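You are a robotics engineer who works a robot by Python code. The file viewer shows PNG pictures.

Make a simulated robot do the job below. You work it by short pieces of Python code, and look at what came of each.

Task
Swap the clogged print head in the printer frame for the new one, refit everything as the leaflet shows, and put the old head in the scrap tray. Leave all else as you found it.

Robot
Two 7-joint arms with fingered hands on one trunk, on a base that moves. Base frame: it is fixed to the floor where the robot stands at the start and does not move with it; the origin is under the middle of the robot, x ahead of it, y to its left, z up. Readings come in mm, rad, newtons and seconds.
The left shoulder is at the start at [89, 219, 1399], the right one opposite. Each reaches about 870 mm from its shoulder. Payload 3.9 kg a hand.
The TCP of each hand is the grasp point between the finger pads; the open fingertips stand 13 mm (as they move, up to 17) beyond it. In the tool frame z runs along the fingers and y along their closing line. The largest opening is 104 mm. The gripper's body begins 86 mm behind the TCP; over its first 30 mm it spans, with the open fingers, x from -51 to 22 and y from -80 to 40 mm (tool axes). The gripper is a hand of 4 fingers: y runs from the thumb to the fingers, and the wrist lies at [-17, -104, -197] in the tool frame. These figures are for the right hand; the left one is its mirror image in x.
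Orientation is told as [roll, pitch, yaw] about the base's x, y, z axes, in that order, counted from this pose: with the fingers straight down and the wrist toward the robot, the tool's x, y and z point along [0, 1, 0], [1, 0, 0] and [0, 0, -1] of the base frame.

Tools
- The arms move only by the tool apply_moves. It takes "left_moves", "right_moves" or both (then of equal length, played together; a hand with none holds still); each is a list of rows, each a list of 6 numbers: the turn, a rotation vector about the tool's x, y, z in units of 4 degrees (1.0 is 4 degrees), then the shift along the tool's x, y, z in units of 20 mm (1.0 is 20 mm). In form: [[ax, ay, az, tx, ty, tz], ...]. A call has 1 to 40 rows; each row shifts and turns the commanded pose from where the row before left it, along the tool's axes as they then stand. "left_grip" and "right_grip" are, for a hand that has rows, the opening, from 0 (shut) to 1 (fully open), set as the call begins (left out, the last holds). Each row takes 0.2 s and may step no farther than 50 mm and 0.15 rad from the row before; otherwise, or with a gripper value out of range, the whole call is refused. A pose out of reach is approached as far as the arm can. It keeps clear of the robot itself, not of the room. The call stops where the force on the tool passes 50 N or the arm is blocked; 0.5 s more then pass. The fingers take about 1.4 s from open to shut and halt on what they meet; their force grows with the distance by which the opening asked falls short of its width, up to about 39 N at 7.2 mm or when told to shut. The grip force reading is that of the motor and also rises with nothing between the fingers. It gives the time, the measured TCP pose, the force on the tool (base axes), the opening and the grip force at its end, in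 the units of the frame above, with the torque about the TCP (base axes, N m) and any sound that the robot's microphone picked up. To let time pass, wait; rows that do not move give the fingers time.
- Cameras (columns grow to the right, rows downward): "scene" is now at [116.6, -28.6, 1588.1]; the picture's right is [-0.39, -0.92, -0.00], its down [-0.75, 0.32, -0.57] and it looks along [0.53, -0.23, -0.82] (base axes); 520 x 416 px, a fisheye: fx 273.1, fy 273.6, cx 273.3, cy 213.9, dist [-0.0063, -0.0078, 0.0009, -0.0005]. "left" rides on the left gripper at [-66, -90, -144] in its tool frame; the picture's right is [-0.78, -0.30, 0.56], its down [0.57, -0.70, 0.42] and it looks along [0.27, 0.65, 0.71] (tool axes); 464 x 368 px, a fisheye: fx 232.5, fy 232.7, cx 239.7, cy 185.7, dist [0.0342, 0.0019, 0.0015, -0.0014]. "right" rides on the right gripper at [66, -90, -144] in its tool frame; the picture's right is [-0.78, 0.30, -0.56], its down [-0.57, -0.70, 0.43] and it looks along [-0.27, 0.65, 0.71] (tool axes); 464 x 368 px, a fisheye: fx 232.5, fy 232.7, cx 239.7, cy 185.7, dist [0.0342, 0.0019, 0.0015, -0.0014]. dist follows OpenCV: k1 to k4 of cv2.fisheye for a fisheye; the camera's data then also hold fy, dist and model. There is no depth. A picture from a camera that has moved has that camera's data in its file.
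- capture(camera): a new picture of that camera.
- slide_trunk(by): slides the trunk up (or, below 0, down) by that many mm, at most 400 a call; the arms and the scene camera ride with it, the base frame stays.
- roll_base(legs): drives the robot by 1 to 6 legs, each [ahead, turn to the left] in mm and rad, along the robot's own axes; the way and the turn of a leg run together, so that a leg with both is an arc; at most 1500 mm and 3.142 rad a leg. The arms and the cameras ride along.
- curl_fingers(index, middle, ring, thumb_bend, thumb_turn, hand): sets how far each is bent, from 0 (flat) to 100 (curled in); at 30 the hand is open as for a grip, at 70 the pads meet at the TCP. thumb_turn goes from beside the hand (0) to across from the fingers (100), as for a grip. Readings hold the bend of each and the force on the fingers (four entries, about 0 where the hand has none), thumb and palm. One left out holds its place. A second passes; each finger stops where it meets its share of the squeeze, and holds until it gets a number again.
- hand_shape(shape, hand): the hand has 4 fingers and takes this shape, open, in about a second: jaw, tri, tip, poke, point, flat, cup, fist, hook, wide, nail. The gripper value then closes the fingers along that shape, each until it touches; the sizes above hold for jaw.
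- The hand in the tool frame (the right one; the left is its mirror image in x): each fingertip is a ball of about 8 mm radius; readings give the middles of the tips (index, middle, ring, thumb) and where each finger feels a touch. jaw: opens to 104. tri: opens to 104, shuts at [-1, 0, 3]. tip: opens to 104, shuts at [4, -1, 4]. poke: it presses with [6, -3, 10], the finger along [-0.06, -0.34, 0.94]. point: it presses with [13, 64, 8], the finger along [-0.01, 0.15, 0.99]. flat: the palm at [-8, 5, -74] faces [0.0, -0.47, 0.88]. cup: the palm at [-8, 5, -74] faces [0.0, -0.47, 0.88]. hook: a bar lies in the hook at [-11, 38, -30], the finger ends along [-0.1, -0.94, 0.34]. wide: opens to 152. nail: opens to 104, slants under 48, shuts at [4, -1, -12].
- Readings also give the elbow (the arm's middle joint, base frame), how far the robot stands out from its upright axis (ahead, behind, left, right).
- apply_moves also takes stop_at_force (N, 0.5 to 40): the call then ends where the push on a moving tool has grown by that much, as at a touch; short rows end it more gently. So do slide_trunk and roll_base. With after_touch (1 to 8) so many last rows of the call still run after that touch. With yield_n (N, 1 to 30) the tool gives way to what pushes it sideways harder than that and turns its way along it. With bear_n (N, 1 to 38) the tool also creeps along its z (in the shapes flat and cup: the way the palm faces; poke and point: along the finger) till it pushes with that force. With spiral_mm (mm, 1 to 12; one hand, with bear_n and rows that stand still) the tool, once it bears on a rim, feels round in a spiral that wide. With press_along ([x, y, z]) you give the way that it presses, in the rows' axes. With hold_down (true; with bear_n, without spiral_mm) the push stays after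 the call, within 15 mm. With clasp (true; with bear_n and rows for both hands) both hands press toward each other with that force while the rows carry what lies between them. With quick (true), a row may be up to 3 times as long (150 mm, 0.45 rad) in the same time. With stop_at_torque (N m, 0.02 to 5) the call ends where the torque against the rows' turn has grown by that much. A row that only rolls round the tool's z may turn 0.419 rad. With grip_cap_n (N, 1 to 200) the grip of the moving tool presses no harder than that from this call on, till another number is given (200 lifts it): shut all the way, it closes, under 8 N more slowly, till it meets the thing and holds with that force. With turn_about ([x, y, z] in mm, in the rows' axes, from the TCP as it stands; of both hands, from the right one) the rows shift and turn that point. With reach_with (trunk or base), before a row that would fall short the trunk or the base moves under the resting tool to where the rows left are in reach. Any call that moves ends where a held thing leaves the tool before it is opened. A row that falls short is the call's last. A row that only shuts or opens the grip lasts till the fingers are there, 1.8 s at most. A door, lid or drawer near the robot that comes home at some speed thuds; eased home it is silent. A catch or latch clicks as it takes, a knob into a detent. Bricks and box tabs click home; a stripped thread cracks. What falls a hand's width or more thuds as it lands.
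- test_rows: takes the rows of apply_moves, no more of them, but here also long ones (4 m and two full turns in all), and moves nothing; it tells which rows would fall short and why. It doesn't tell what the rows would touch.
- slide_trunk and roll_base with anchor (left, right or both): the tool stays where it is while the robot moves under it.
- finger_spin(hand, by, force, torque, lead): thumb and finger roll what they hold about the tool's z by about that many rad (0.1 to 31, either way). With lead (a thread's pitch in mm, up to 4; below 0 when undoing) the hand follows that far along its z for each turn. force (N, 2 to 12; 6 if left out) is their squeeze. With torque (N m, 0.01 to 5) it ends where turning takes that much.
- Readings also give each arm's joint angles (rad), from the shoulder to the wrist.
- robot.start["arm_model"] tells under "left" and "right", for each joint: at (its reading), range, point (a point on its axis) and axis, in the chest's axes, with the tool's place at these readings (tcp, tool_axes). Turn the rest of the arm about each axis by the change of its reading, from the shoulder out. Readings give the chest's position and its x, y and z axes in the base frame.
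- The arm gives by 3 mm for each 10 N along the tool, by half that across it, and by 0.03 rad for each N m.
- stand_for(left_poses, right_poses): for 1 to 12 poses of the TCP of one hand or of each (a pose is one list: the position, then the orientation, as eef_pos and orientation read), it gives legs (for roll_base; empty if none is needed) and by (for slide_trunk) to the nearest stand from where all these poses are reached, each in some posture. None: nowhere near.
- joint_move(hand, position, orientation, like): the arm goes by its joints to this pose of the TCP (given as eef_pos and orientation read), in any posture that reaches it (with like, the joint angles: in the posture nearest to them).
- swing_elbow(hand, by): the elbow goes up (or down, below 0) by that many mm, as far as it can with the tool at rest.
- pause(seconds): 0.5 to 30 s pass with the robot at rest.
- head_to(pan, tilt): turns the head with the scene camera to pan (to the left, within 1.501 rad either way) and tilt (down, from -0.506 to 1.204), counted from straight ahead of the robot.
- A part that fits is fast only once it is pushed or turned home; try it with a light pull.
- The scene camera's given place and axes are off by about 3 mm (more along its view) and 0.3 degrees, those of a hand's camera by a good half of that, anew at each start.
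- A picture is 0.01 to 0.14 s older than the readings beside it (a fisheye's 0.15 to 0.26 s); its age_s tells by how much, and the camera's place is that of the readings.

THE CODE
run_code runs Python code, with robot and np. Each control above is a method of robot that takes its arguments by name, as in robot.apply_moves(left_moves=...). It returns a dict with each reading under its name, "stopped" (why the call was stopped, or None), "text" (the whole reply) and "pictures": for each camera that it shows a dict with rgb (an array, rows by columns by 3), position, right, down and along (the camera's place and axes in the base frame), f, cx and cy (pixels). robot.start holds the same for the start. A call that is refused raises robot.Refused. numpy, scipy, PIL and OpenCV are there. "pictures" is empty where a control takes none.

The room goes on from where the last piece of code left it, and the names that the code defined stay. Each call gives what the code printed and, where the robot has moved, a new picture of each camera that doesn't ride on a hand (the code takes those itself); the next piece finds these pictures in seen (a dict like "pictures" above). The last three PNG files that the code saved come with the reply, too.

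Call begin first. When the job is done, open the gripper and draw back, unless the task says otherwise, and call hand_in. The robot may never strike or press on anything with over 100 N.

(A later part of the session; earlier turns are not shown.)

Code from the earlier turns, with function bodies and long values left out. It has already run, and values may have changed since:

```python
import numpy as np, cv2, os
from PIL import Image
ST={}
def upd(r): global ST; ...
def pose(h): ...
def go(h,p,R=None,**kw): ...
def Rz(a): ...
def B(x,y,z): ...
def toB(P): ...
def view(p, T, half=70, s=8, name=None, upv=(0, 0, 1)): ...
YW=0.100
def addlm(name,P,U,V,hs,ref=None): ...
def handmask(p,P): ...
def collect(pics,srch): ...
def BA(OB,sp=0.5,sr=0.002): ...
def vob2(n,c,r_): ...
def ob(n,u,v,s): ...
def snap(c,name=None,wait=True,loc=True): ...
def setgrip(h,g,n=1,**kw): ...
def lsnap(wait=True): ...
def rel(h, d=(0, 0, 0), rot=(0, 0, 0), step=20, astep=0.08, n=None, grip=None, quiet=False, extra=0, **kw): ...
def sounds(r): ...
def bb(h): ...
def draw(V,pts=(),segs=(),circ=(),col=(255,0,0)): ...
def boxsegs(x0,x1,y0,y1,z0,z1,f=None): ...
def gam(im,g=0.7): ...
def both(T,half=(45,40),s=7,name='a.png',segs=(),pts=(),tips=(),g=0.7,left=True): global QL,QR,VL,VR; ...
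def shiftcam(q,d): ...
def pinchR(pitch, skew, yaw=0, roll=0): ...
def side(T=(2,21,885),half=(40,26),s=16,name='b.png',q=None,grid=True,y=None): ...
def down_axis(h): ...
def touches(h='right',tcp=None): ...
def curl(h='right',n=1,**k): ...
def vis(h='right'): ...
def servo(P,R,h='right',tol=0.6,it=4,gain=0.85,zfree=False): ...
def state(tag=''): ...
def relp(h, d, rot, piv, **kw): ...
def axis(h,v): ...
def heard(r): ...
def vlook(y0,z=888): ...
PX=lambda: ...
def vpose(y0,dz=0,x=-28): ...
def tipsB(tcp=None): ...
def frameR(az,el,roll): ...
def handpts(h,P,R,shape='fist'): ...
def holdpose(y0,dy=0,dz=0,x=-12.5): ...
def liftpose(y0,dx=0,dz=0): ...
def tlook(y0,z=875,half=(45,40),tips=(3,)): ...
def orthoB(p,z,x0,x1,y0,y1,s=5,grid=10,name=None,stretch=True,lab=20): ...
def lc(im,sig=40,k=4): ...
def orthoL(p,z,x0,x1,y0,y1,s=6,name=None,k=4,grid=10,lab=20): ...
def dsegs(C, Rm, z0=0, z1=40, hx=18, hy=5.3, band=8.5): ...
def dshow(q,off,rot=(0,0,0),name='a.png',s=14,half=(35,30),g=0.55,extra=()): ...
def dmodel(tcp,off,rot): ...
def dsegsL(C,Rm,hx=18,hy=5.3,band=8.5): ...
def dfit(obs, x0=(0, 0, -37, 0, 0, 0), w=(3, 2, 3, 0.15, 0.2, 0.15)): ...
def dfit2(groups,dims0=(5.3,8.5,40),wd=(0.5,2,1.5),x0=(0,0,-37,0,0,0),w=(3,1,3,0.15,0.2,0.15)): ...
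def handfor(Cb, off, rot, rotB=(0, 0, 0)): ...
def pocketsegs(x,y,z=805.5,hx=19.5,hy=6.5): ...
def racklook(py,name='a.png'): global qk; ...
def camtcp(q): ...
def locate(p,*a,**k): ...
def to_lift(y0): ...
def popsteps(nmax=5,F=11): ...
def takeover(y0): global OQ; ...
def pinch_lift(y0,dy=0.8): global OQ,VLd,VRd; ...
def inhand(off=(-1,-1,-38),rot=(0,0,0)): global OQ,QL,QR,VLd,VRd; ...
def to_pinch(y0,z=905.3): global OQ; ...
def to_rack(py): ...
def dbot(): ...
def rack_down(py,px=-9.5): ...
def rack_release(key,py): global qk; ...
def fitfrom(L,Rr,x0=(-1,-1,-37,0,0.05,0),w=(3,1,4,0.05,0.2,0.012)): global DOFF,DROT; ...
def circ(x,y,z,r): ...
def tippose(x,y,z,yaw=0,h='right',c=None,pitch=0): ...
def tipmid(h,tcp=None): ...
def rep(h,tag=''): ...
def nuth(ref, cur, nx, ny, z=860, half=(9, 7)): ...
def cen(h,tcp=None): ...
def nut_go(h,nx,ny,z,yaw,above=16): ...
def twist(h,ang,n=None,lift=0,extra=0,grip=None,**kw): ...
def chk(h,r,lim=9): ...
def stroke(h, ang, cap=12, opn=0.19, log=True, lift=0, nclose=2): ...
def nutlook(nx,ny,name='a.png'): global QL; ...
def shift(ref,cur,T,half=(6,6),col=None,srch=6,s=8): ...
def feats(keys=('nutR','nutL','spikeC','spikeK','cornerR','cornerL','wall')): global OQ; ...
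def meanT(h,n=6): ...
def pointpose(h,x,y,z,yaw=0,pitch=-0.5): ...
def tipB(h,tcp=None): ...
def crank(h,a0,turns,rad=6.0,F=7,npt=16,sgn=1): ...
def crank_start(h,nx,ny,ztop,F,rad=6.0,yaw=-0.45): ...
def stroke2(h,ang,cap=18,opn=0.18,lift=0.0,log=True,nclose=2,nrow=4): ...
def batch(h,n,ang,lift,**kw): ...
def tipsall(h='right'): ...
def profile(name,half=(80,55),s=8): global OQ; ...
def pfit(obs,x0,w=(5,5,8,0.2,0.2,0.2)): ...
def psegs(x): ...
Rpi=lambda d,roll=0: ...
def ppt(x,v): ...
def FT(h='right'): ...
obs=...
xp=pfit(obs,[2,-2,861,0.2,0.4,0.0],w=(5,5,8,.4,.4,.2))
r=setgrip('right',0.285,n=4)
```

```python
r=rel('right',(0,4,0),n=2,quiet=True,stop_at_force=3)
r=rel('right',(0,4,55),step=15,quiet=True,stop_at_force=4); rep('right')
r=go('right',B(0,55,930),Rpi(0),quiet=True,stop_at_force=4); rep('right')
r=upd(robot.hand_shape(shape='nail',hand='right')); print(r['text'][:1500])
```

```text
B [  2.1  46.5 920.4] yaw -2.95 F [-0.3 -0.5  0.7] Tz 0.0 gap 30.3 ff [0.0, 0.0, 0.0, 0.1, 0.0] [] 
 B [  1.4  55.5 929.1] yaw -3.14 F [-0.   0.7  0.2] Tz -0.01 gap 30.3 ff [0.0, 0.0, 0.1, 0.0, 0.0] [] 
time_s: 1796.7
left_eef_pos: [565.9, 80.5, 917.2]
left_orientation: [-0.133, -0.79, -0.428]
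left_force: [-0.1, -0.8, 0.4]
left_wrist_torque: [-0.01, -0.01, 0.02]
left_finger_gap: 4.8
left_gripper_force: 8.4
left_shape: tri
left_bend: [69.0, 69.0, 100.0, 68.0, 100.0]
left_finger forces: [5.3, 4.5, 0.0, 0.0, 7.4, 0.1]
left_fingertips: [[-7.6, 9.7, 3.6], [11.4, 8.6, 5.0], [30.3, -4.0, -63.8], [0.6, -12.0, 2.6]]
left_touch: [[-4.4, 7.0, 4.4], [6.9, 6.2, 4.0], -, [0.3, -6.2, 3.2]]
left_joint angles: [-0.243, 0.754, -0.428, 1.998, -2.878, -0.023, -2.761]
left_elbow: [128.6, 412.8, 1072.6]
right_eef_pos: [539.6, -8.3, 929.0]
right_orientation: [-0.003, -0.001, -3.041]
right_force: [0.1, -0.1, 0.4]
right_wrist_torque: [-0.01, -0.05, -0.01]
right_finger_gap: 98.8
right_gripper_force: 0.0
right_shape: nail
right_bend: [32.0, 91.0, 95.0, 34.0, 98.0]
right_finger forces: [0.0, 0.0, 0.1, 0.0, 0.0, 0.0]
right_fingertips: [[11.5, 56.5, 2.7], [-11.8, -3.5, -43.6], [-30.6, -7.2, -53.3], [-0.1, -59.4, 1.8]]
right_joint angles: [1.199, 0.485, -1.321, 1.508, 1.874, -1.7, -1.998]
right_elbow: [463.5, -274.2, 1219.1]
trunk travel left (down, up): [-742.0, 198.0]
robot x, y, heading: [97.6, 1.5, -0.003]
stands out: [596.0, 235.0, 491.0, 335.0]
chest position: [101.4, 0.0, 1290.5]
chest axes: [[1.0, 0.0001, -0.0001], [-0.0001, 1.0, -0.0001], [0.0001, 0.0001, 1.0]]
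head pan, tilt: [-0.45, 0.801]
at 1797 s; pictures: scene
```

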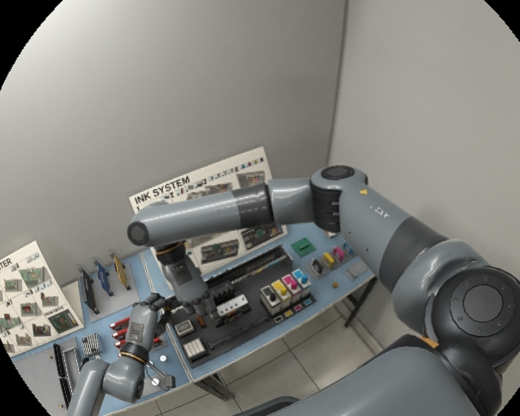

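```python
ims=[];NT={}
for g in (0.42,0.34,0.27,0.15):
    r=setgrip('right',g,n=5,grip_cap_n=10); NT[g]=np.array(ST['right_fingertips']); print(g,ST['right_finger_gap'],ST['right_fingertips'],ST['right_bend'])
    q=lsnap();P,R=pose('right');V=view(q,P+R@np.array([4,0,-12]),(50,35),8);V['im']=gam(V['im'],0.6)
    draw(V,circ=[(P+R@np.array(ST['right_fingertips'][i]),7) for i in (0,3)],col=(255,255,0));ims.append(V['im'])
Image.fromarray(np.vstack([np.hstack(ims[:2]),np.hstack(ims[2:])])).save('a.png')
```

```text
0.42 44.0 [[9.6, 28.7, -11.4], [-10.5, -2.5, -45.9], [-30.6, -7.2, -53.3], [-0.6, -31.2, -13.4]] [63.0, 93.0, 95.0, 41.0, 100.0]
0.34 34.5 [[8.7, 24.0, -10.5], [-10.5, -2.5, -45.9], [-30.6, -7.2, -53.3], [1.2, -26.2, -12.2]] [68.0, 93.0, 95.0, 48.0, 100.0]
0.27 28.4 [[8.5, 21.6, -12.4], [-10.5, -2.5, -45.9], [-30.6, -7.2, -53.3], [1.1, -23.1, -12.8]] [71.0, 93.0, 95.0, 50.0, 100.0]
0.15 14.8 [[8.9, 14.1, -12.4], [-10.5, -2.5, -45.9], [-30.6, -7.2, -53.3], [0.8, -15.6, -12.8]] [73.0, 93.0, 95.0, 50.0, 100.0]
at 1806 s; pictures: scene, a.png
```

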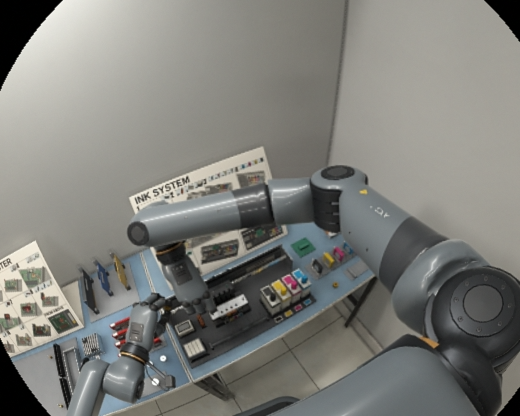

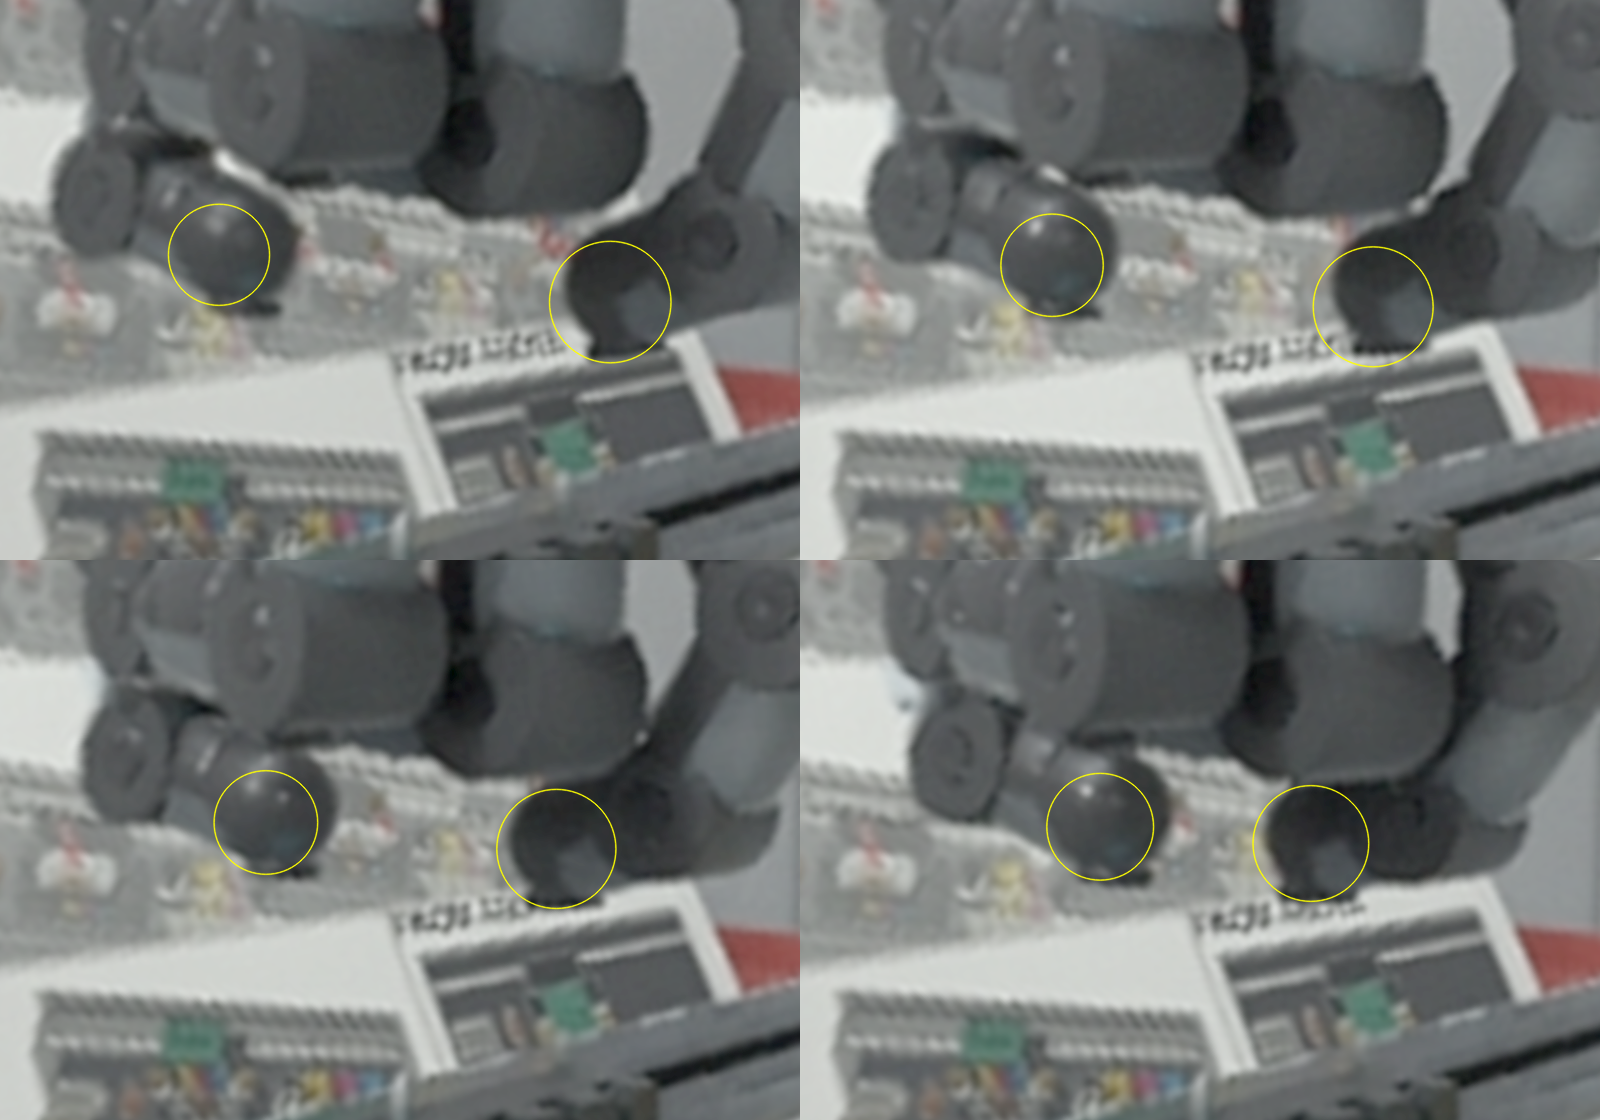

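```python
r=go('right',B(0.3,45,865),Rpi(0),step=12,quiet=True,stop_at_force=3); print(r['stopped']); rep('right'); print(tipsall())
both(B(1,30,858),half=(50,35),s=8,pts=[B(1,45,860.5)],tips=(0,3))
```

```text
None
 B [ -0.7  43.9 865.9] yaw -3.14 F [ 0.5 -0.9  0. ] Tz 0.0 gap 14.8 ff [0.0, 0.1, 0.0, 0.1, 0.0] [] 
[[-15.8, 35.3, 878.3], [1.8, 54.3, 911.8], [6.5, 74.4, 919.3], [14.9, 43.1, 878.7]]
locate right 2 near 2 med 0.77 dtcp [-1.8  0.2  0.5] drot [-0.0011 -0.0003 -0.0042]
vis tcp B [ -0.88  44.66 866.44] ori [-0.0039  0.0006 -3.1452]
tips B [[-16.0, 36.1, 878.8], [14.7, 43.8, 879.2]]
at 1810 s; pictures: scene, a.png
```

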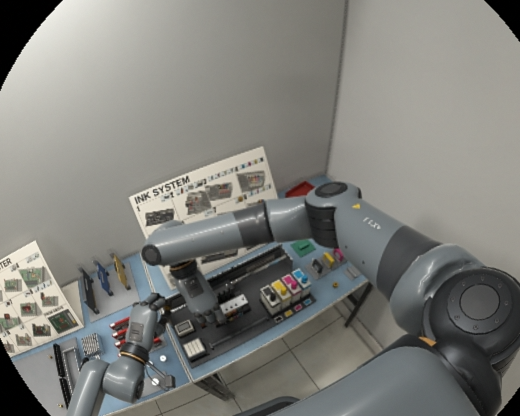

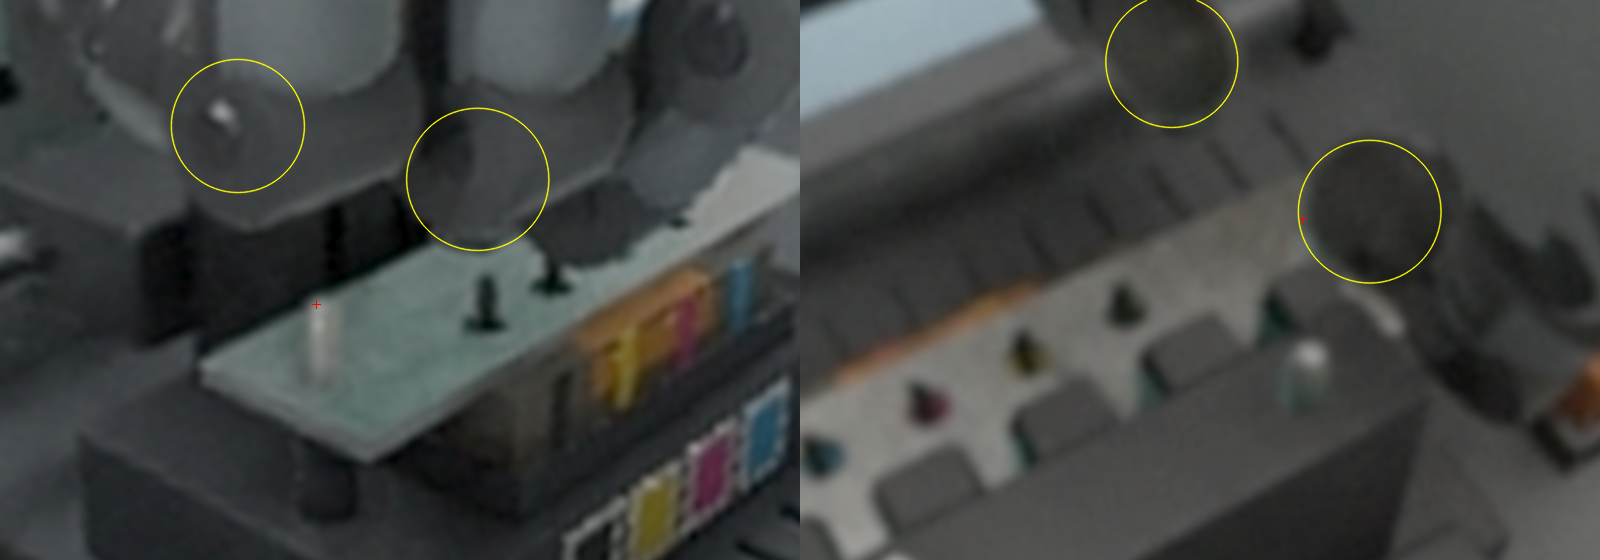

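```python
r=rel('right',(1.2,1,-14),n=7,quiet=True,stop_at_force=2); print(r['stopped']); rep('right')
if not r['stopped']:
    r=rel('right',(0,0,-8),n=12,quiet=True,stop_at_force=1.5); print(r['stopped']); rep('right')
print(tipsall(),touches())
both(B(1,35,853),half=(50,35),s=8,pts=[B(1,45,860.5)],tips=(0,3))
```

```text
None
 B [  1.   43.3 850.8] yaw -3.14 F [0.  0.2 0.2] Tz -0.02 gap 14.8 ff [0.1, 0.0, 0.0, 0.0, 0.0] [] 
stopped in row 11 (right hand): the force on the tool changed by as much as was asked; the commanded pose now lies on the row's line, as far along as the tool got
 B [  1.7  45.4 845.1] yaw -3.14 F [ 0.2 -0.4  0.6] Tz -0.01 gap 16.0 ff [0.1, 0.1, 0.0, 0.1, 0.4] [] stopped in row 11 (right hand): the force on the tool changed by as much as was asked; the commanded pose now lies on the row's line, as far along as the tool got
[[-13.4, 36.7, 857.5], [4.2, 55.7, 891.0], [8.9, 75.8, 898.5], [17.6, 45.2, 858.7]] [None, None, None, [12.9, 40.7, 848.6]]
locate right 2 near 2 med 0.89 dtcp [-1.1  0.4 -0.1] drot [-0.0002 -0.0005 -0.0031]
vis tcp B [  1.45  45.26 845.62] ori [-0.0039 -0.001  -3.143 ]
tips B [[-13.7, 36.6, 858.0], [19.0, 45.0, 858.9]]
at 1815 s; pictures: scene, a.png
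```

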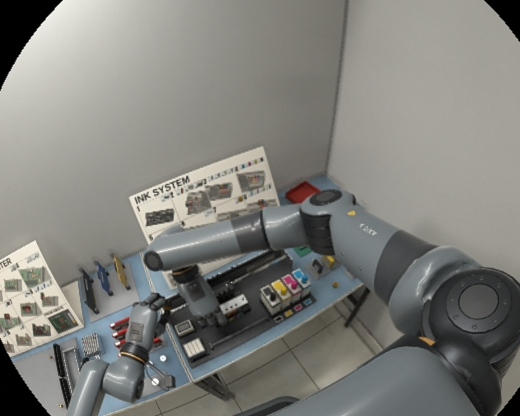

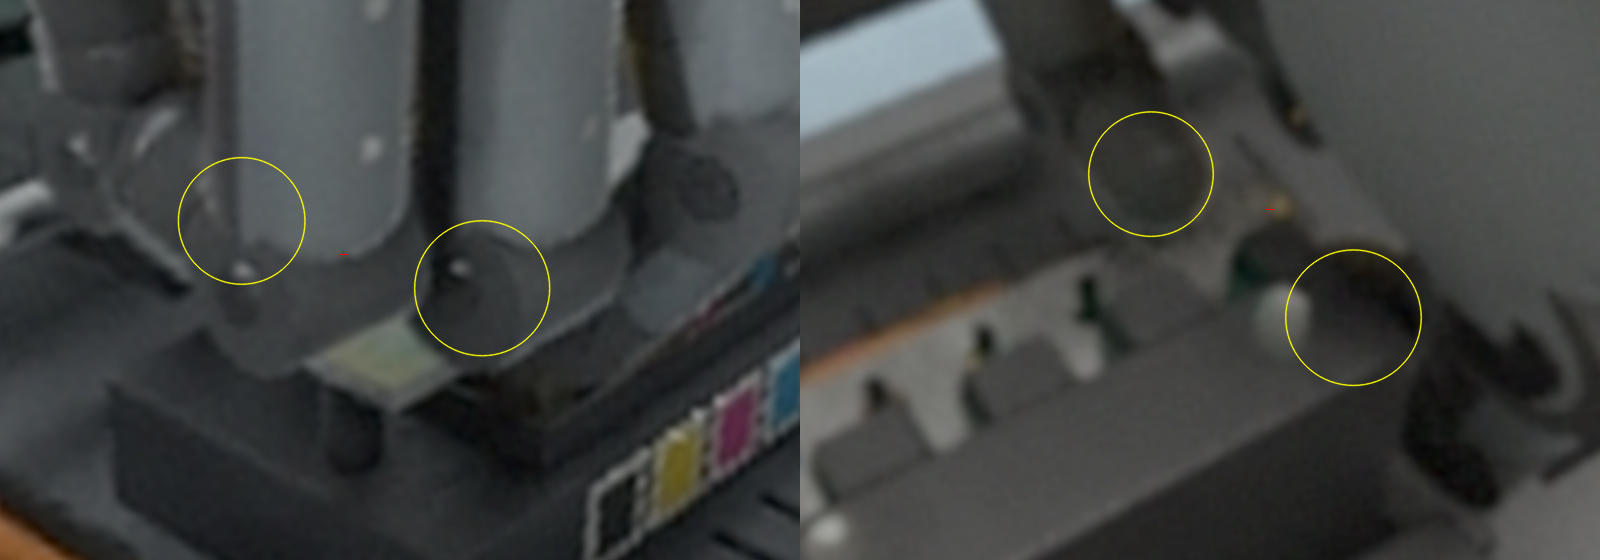

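```python
r=rel('right',(-0.8,0.5,2),n=2,quiet=True)
r=setgrip('right',0.31,n=4); print(tipsall())
z=toB(pose('right')[0]); r=rel('right',(0.6-z[0],46-z[1],841.0-z[2]),rot=(0,-0.02,0),n=8,quiet=True,stop_at_force=2); print(r['stopped']); rep('right'); print(tipsall())
```

```text
[[-20.7, 36.3, 859.0], [4.3, 55.9, 892.6], [9.0, 76.0, 900.1], [26.4, 44.1, 858.6]]
None
 B [ -1.7  46.1 840.9] yaw -3.14 F [-0.1 -0.4 -0.9] Tz -0.02 gap 31.7 ff [0.1, 0.0, 0.1, 0.0, 0.1] [] 
[[-24.4, 36.9, 852.8], [-0.0, 56.6, 886.8], [4.6, 76.7, 894.3], [22.7, 44.6, 853.2]]
at 1819 s; pictures: scene
```

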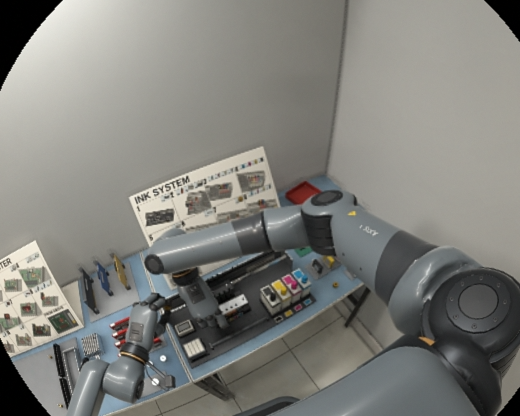

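```python
r=rel('right',(2.2,0,0.5),n=2,extra=2,quiet=True); rep('right'); print(tipsall())
r=setgrip('right',0.0,n=8,grip_cap_n=5); rep('right'); print(r['stopped'],tipsall(),touches())
both(B(1,25,853),half=(60,40),s=7,tips=(0,3))
```

```text
B [  0.9  46.6 841.7] yaw -3.14 F [ 0.1 -0.4 -0.2] Tz 0.02 gap 31.7 ff [0.0, 0.0, 0.0, 0.0, 0.0] [] 
[[-21.9, 37.3, 853.6], [2.5, 57.0, 887.7], [7.1, 77.1, 895.2], [25.2, 45.1, 854.0]]
 B [  0.7  46.5 842.2] yaw -3.14 F [-1.4 -0.5  1.1] Tz -0.13 gap 23.8 ff [4.9, 0.0, 0.0, 0.1, 4.3] [] 
None [[-17.6, 37.7, 854.2], [2.4, 57.9, 896.7], [6.1, 76.6, 904.5], [21.4, 45.8, 855.9]] [[-12.1, 35.9, 847.8], None, None, [16.5, 50.2, 847.7]]
locate right 2 near 2 med 0.76 dtcp [-1.3 -0.   0.3] drot [-0.001  -0.0006 -0.0037]
vis tcp B [  0.6   46.24 841.67] ori [-0.0014  0.0188 -3.1471]
tips B [[-17.8, 37.5, 853.6], [21.2, 45.4, 855.4]]
at 1823 s; pictures: scene, a.png
```

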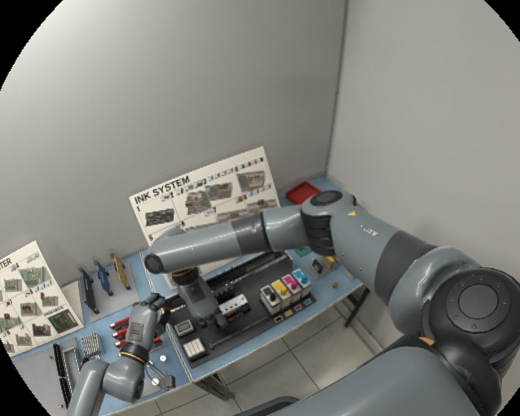

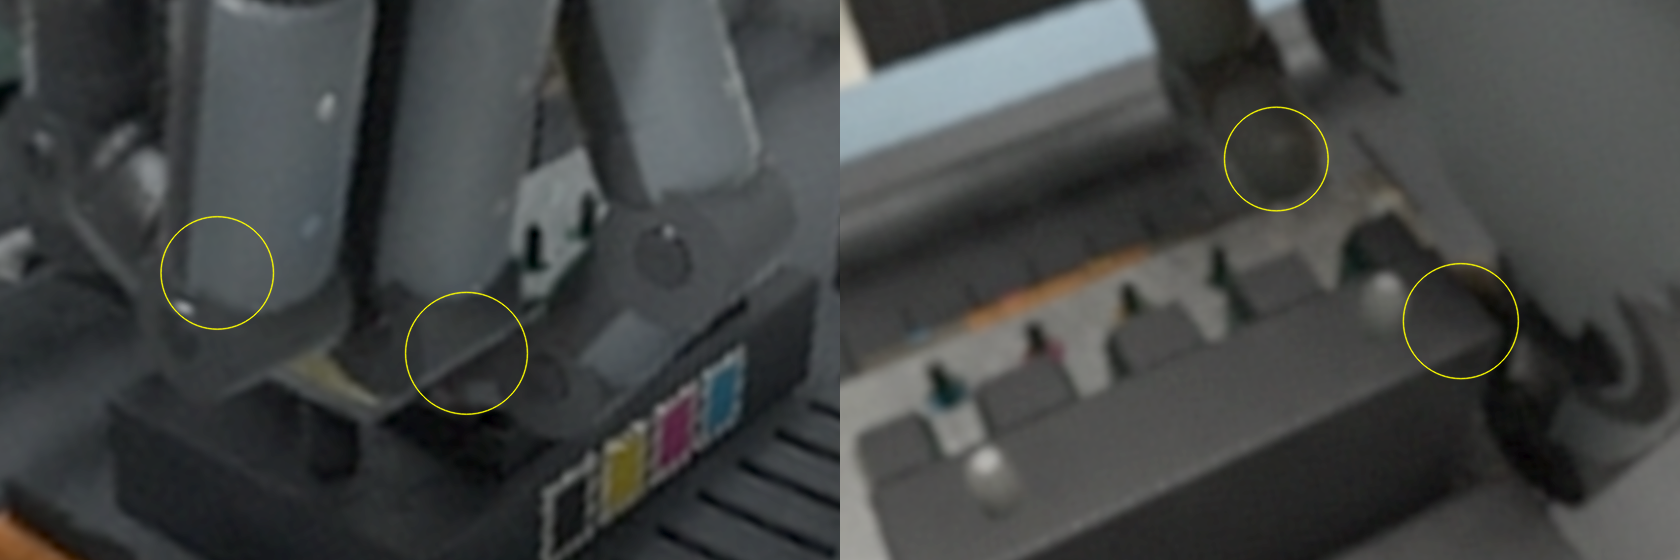

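```python
r=setgrip('right',0.31,n=4)
z=toB(pose('right')[0]); r=rel('right',(1.2-z[0],49.5-z[1],839.8-z[2]),rot=(0,0,-0.15),n=8,extra=1,quiet=True,stop_at_force=2); print(r['stopped']); rep('right'); print(tipsall())
z=toB(pose('right')[0]); d=np.array([1.2,49.5,839.8])-z
if np.abs(d).max()>0.7:
    r=rel('right',d,n=2,extra=2,quiet=True); rep('right'); print(tipsall())
r=setgrip('right',0.0,n=8,grip_cap_n=5); rep('right'); print(r['stopped'],tipsall(),touches())
r=setgrip('right',0.0,n=4,grip_cap_n=10); rep('right'); print(r['stopped'],tipsall(),touches())
```

```text
stopped in row 9 (right hand): the force on the tool changed by as much as was asked; the commanded pose now lies on the row's line, as far along as the tool got
 B [  2.9  51.1 839.4] yaw 3.02 F [0.7 1.9 1.5] Tz 0.07 gap 32.5 ff [0.0, 0.1, 0.1, 0.0, 1.7] [] stopped in row 9 (right hand): the force on the tool changed by as much as was asked; the commanded pose now lies on the row's line, as far along as the tool got
[[-20.6, 44.6, 852.0], [7.9, 61.6, 885.9], [12.3, 80.1, 893.5], [27.6, 47.5, 853.0]]
 B [ -1.4  49.5 840.3] yaw 3.02 F [0.2 2.9 0.9] Tz 0.07 gap 32.8 ff [0.1, 0.1, 0.1, 0.0, 2.7] [] 
[[-24.9, 43.0, 852.9], [3.6, 60.2, 886.7], [7.9, 78.7, 894.4], [22.5, 46.2, 854.5]]
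 B [  0.3  48.2 838.8] yaw 3.02 F [1.7 0.  3. ] Tz 0.04 gap 22.6 ff [4.8, 0.1, 0.0, 0.0, 8.8] [] 
None [[-17.8, 41.9, 851.2], [3.1, 58.9, 894.1], [7.6, 77.2, 901.2], [20.8, 45.8, 852.4]] [[-12.9, 41.0, 848.6], None, None, [14.7, 46.7, 847.8]]
 B [  0.3  48.2 838.8] yaw 3.02 F [1.5 0.2 2.2] Tz 0.04 gap 22.6 ff [4.9, 0.1, 0.0, 0.0, 8.8] [] 
None [[-17.8, 41.9, 851.2], [3.2, 59.1, 891.3], [9.2, 78.2, 898.6], [20.8, 45.8, 852.4]] [[-13.5, 42.0, 848.4], None, None, [14.6, 46.2, 848.1]]
at 1831 s; pictures: scene
```

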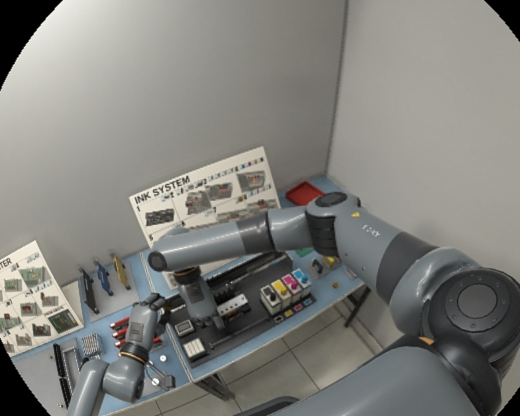

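```python
Lseat=lsnap()
for i in range(2):
    r=rel('right',(0,0.3,2.5),n=3,extra=2,quiet=True); rep('right'); print(r['stopped'],FT()[1].round(3),tipsall(),touches())
both(B(1,0,853),half=(70,40),s=6)
Image.fromarray(np.hstack([gam(view(q,B(1,-35,853),(30,20),14)['im']) for q in (Lseat,QL)])).save('b.png')
```

```text
B [ -0.4  49.7 841.4] yaw 3.02 F [ 1.8 -0.7 -1.2] Tz 0.0 gap 21.8 ff [4.7, 0.0, 0.0, 0.0, 9.2] [] 
None [0.012 0.019 0.   ] [[-18.6, 43.4, 853.8], [3.4, 60.2, 895.7], [8.4, 79.3, 902.3], [20.1, 47.3, 855.0]] [[-13.1, 44.7, 849.5], None, None, [14.5, 48.9, 848.7]]
 B [ -0.6  49.6 841.4] yaw 3.02 F [ 0.8 -1.1 -0.2] Tz 0.02 gap 21.7 ff [5.2, 0.0, 0.1, 0.0, 7.1] [] 
None [ 0.029 -0.013  0.02 ] [[-18.8, 43.3, 853.8], [3.2, 60.1, 895.7], [7.3, 79.4, 903.2], [19.9, 47.2, 855.0]] [[-13.7, 43.2, 848.7], None, None, [13.9, 48.3, 848.7]]
locate: too few 1
vis tcp B [  0.54  49.31 843.75] ori [0.004  0.0201 3.0177]
at 1835 s; pictures: scene, a.png, b.png
```

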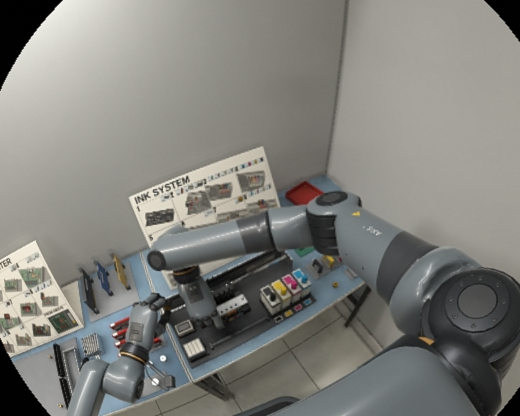

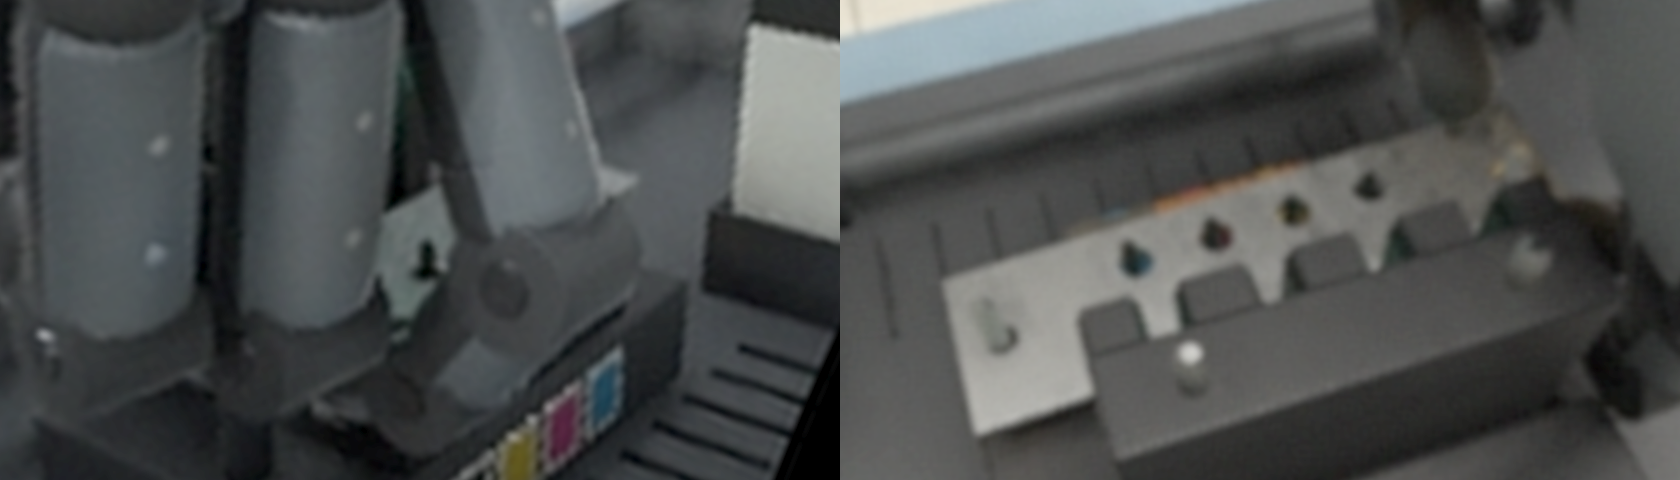

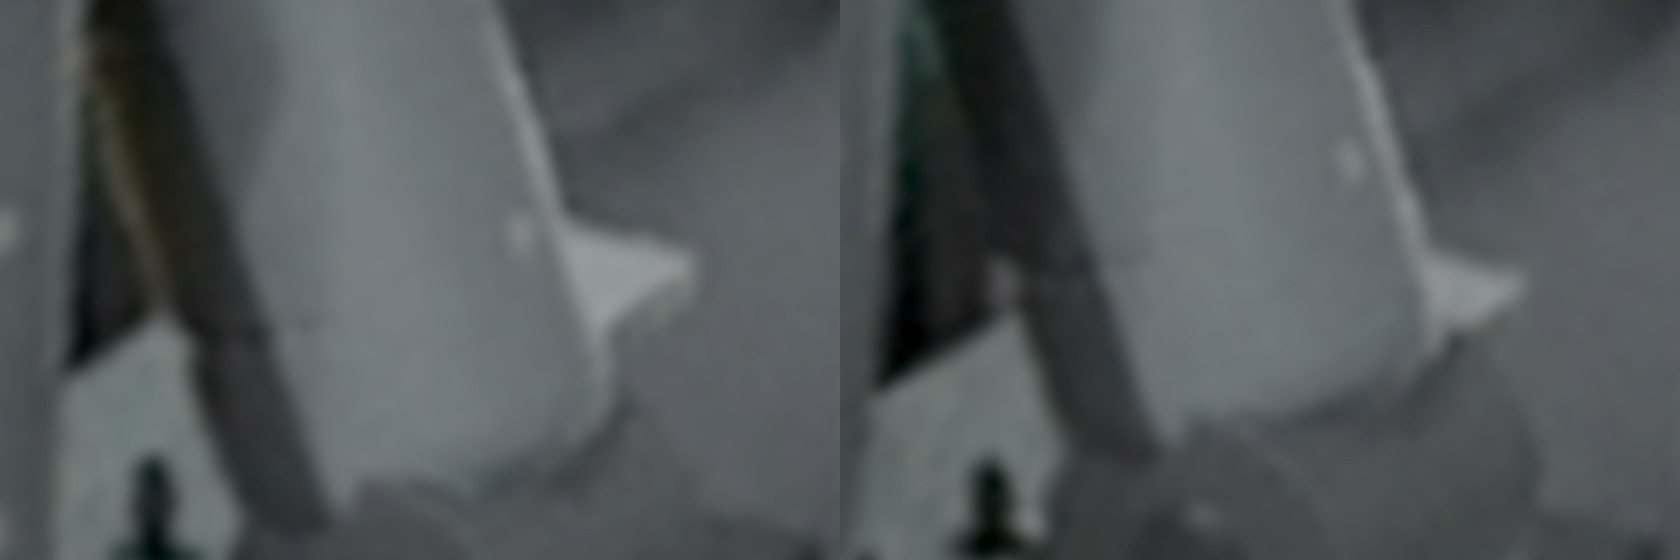

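```python
for i in range(2):
    r=rel('right',(0,0,2.5),n=3,extra=2,quiet=True); rep('right'); print(r['stopped'],FT()[1].round(3),tipsall()[::3],touches())
both(B(1,0,853),half=(70,40),s=6)
Image.fromarray(np.hstack([gam(view(q,B(1,-35,853),(30,20),14)['im']) for q in (Lseat,QL)])).save('b.png')
```

```text
B [  0.5  49.7 846.6] yaw 3.02 F [-0.9  0.4  0.4] Tz 0.0 gap 21.7 ff [6.8, 0.1, 0.1, 0.0, 6.0] [] 
None [ 0.02  -0.002  0.   ] [[-17.7, 43.4, 859.0], [21.0, 47.3, 860.2]] [[-12.6, 41.3, 853.4], None, None, [15.9, 50.3, 853.6]]
 B [  0.7  48.3 849.2] yaw 3.02 F [-0.2 -0.2 -0.6] Tz -0.03 gap 21.7 ff [7.5, 0.1, 0.0, 0.0, 5.6] [] 
None [ 0.028 -0.023 -0.03 ] [[-17.4, 41.9, 861.6], [21.2, 45.9, 862.8]] [[-12.7, 40.2, 855.9], None, None, [15.3, 47.6, 856.4]]
locate: too few 1
vis tcp B [  0.84  48.86 849.16] ori [0.0025 0.0201 3.017 ]
at 1837 s; pictures: scene, a.png, b.png
```

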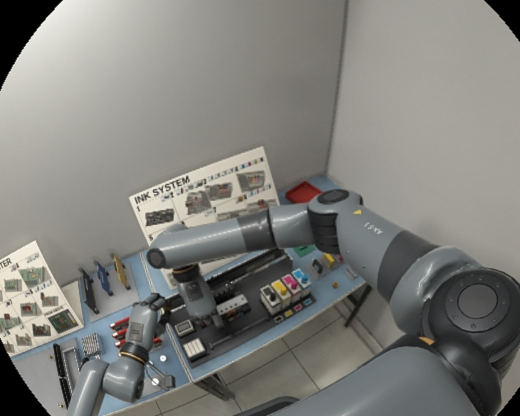

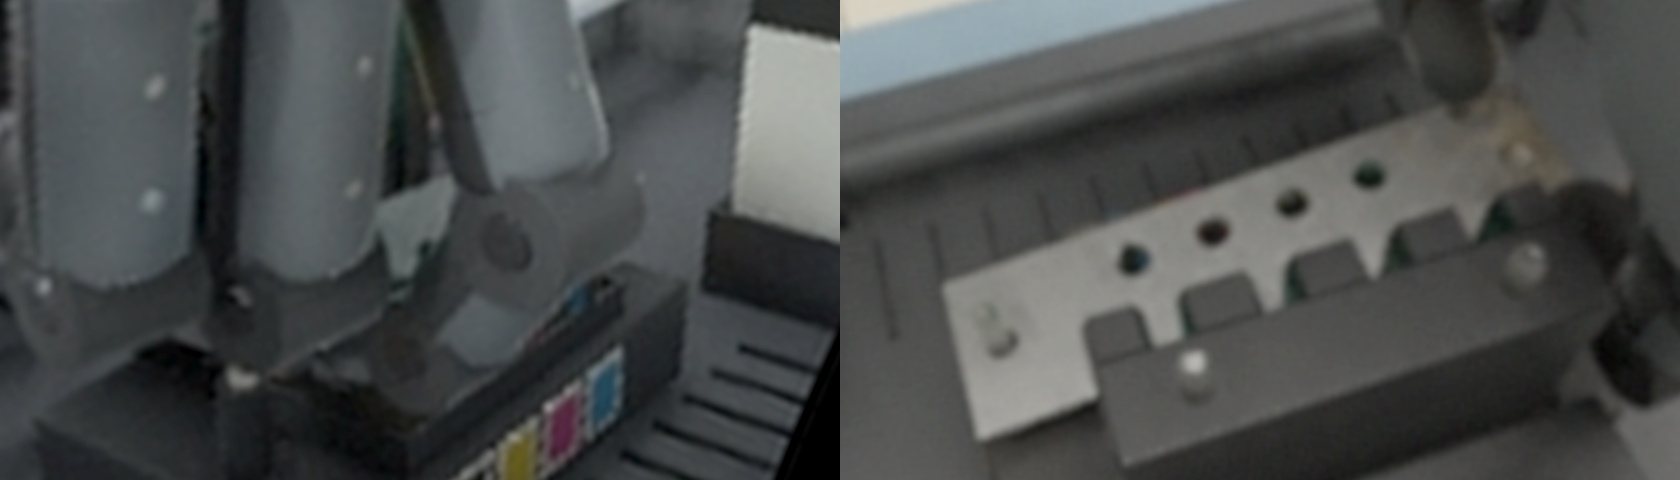

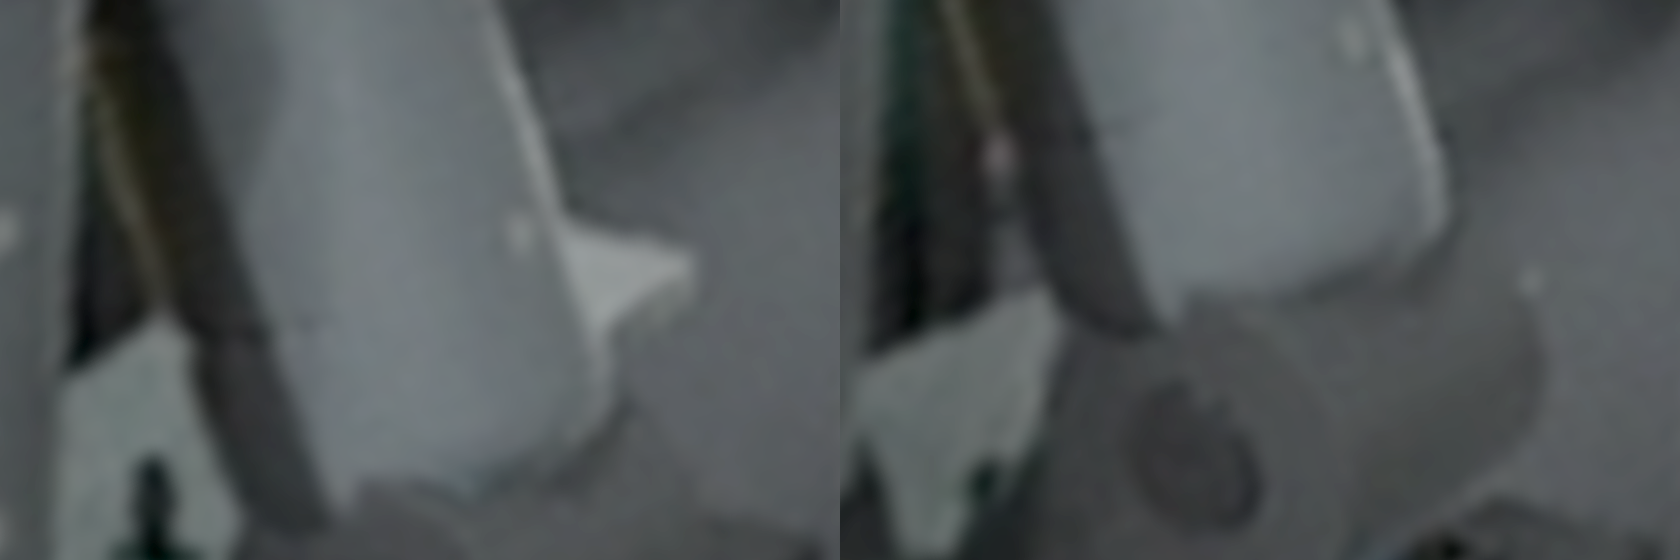

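```python
def rstud():
    q=snap('right',loc=False,wait=False); return q
ims=[]
for i in range(3):
    r=rel('right',(0,0,0.8),rot=(-0.04,0,0),n=3,extra=3,quiet=True); rep('right'); print(r['stopped'],FT()[1].round(3),tipsall()[::3],touches())
    q=rstud(); ims.append(gam(view(q,B(1,-35,853),(25,20),11)['im']))
    if r['stopped']: break
both(B(1,0,853),half=(70,40),s=6)
Image.fromarray(np.hstack(ims)).save('b.png')
```

```text
B [  0.4  48.1 849.5] yaw 3.02 F [ 1.3 -1.  -0.6] Tz -0.01 gap 21.7 ff [7.5, 0.1, 0.0, 0.1, 7.0] [] 
None [ 0.019 -0.012 -0.01 ] [[-17.8, 42.3, 862.1], [20.9, 46.2, 863.2]] [[-13.1, 40.5, 857.1], None, None, [15.8, 46.3, 855.9]]
 B [  1.2  47.8 849.9] yaw 3.02 F [ 1.2 -2.1 -0.5] Tz -0.02 gap 21.5 ff [7.1, 0.1, 0.1, 0.0, 8.6] [] 
None [ 0.019 -0.012 -0.02 ] [[-17.0, 42.5, 862.8], [21.7, 46.4, 863.6]] [[-11.1, 42.3, 856.9], None, None, [15.6, 46.9, 856.8]]
 B [  1.1  47.4 849.9] yaw 3.01 F [ 2.2 -1.4 -0.5] Tz -0.06 gap 21.5 ff [6.7, 0.0, 0.0, 0.1, 8.7] [] 
None [ 0.021  0.008 -0.06 ] [[-17.0, 42.6, 863.0], [22.1, 46.9, 863.8]] [[-12.2, 43.3, 857.5], None, None, [16.4, 45.5, 855.7]]
locate right 2 near 2 med 0.73 dtcp [-1.5 -0.9  1.1] drot [-0.0019 -0.0004 -0.0041]
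vis tcp B [ -0.82  47.9  850.4 ] ori [0.118  0.0343 3.0103]
at 1842 s; pictures: scene, a.png, b.png
```

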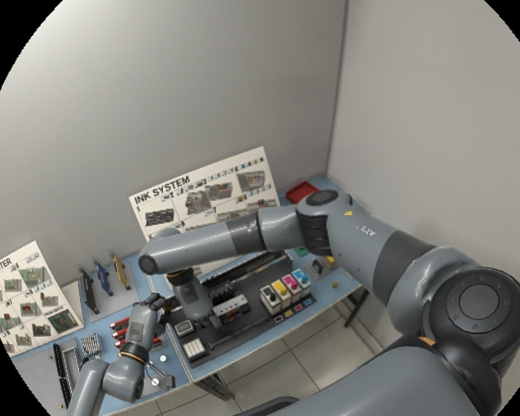

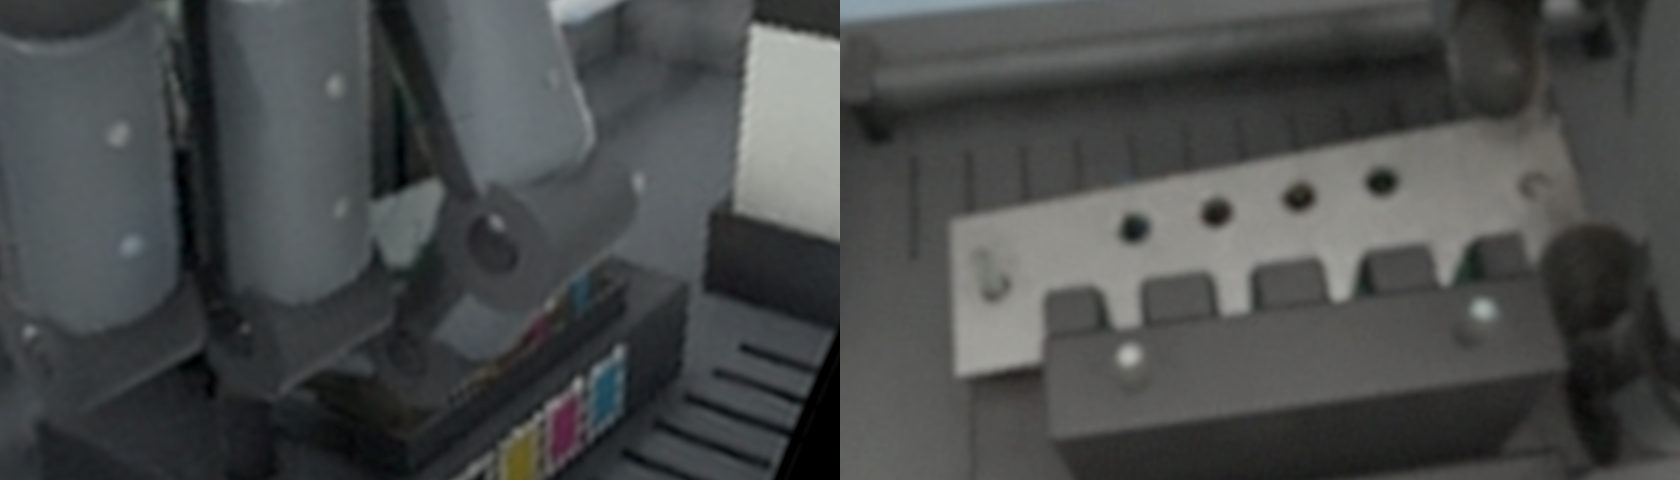

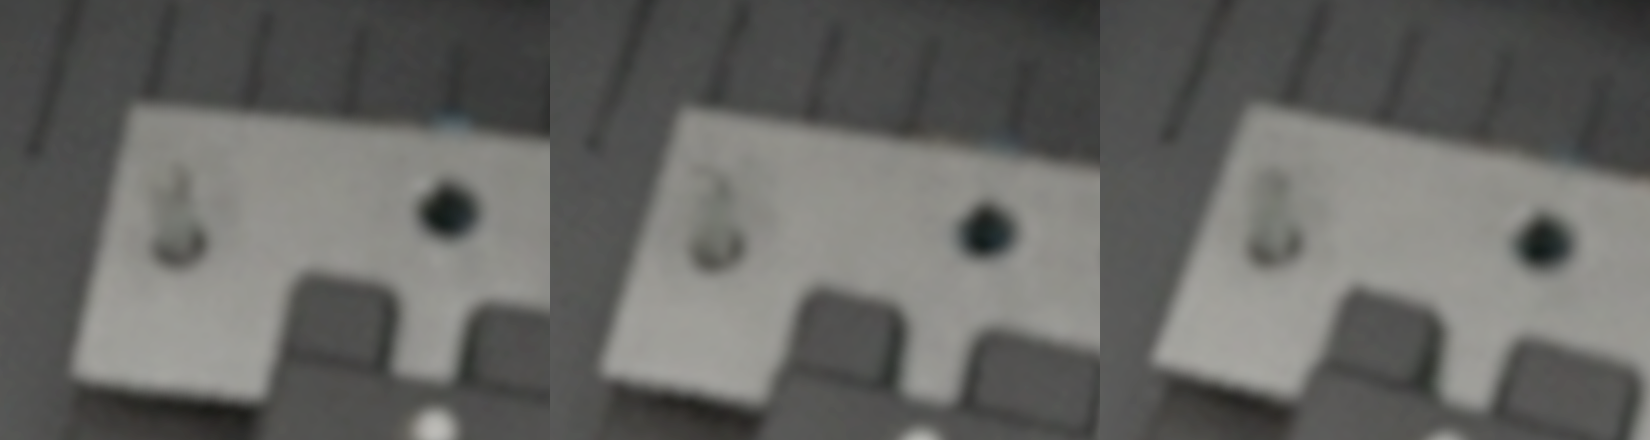

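```python
def mF(h='right',t=1.0):
    r=upd(robot.pause(seconds=t)); f=np.array(ST.get(h+'_mean force',ST[h+'_force']),float); return Rz(-YW)@f
ims=[]
for i in range(3):
    F=mF(); print('F',F.round(2))
    d=np.clip(F*0.5,-1,1); d[2]=0.7
    r=rel('right',d,n=2,extra=2,quiet=True); rep('right'); print(r['stopped'],FT()[1].round(3),touches())
    q=rstud(); ims.append(gam(view(q,B(1,-35,853),(25,20),11)['im']))
    if r['stopped']: break
print(mF().round(2))
both(B(1,0,853),half=(70,40),s=6)
Image.fromarray(np.hstack(ims)).save('b.png')
```

```text
F [ 2.38 -1.12 -1.48]
 B [  1.1  47.4 849.9] yaw 3.01 F [ 3.7 -1.4 -2. ] Tz -0.03 gap 21.5 ff [6.7, 0.0, 0.0, 0.0, 8.9] [] 
None [ 0.011  0.009 -0.03 ] [[-12.9, 43.0, 856.9], None, None, [15.9, 46.7, 856.3]]
F [ 2.48 -1.14 -1.16]
 B [ -0.2  47.7 850.5] yaw 3.01 F [-0.2 -0.9 -0.8] Tz -0.05 gap 21.5 ff [7.2, 0.0, 0.0, 0.1, 7.4] [] 
None [ 0.003  0.03  -0.05 ] [[-12.8, 43.0, 857.7], None, None, [14.8, 47.1, 857.8]]
F [-0.34 -0.61 -1.02]
 B [  0.1  48.  852.1] yaw 3.01 F [-0.2  0.4 -0.3] Tz -0.04 gap 21.6 ff [7.7, 0.1, 0.1, 0.1, 6.9] [] 
None [-0.01   0.001 -0.04 ] [[-12.6, 42.5, 860.0], None, None, [14.9, 47.7, 858.0]]
[-0.28 -0.3  -0.54]
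locate right 2 near 2 med 0.83 dtcp [-1.4  0.5 -0.1] drot [-0.0001 -0.0005 -0.0037]
vis tcp B [ -0.08  48.13 853.67] ori [0.117  0.0331 3.0115]
at 1849 s; pictures: scene, a.png, b.png
```

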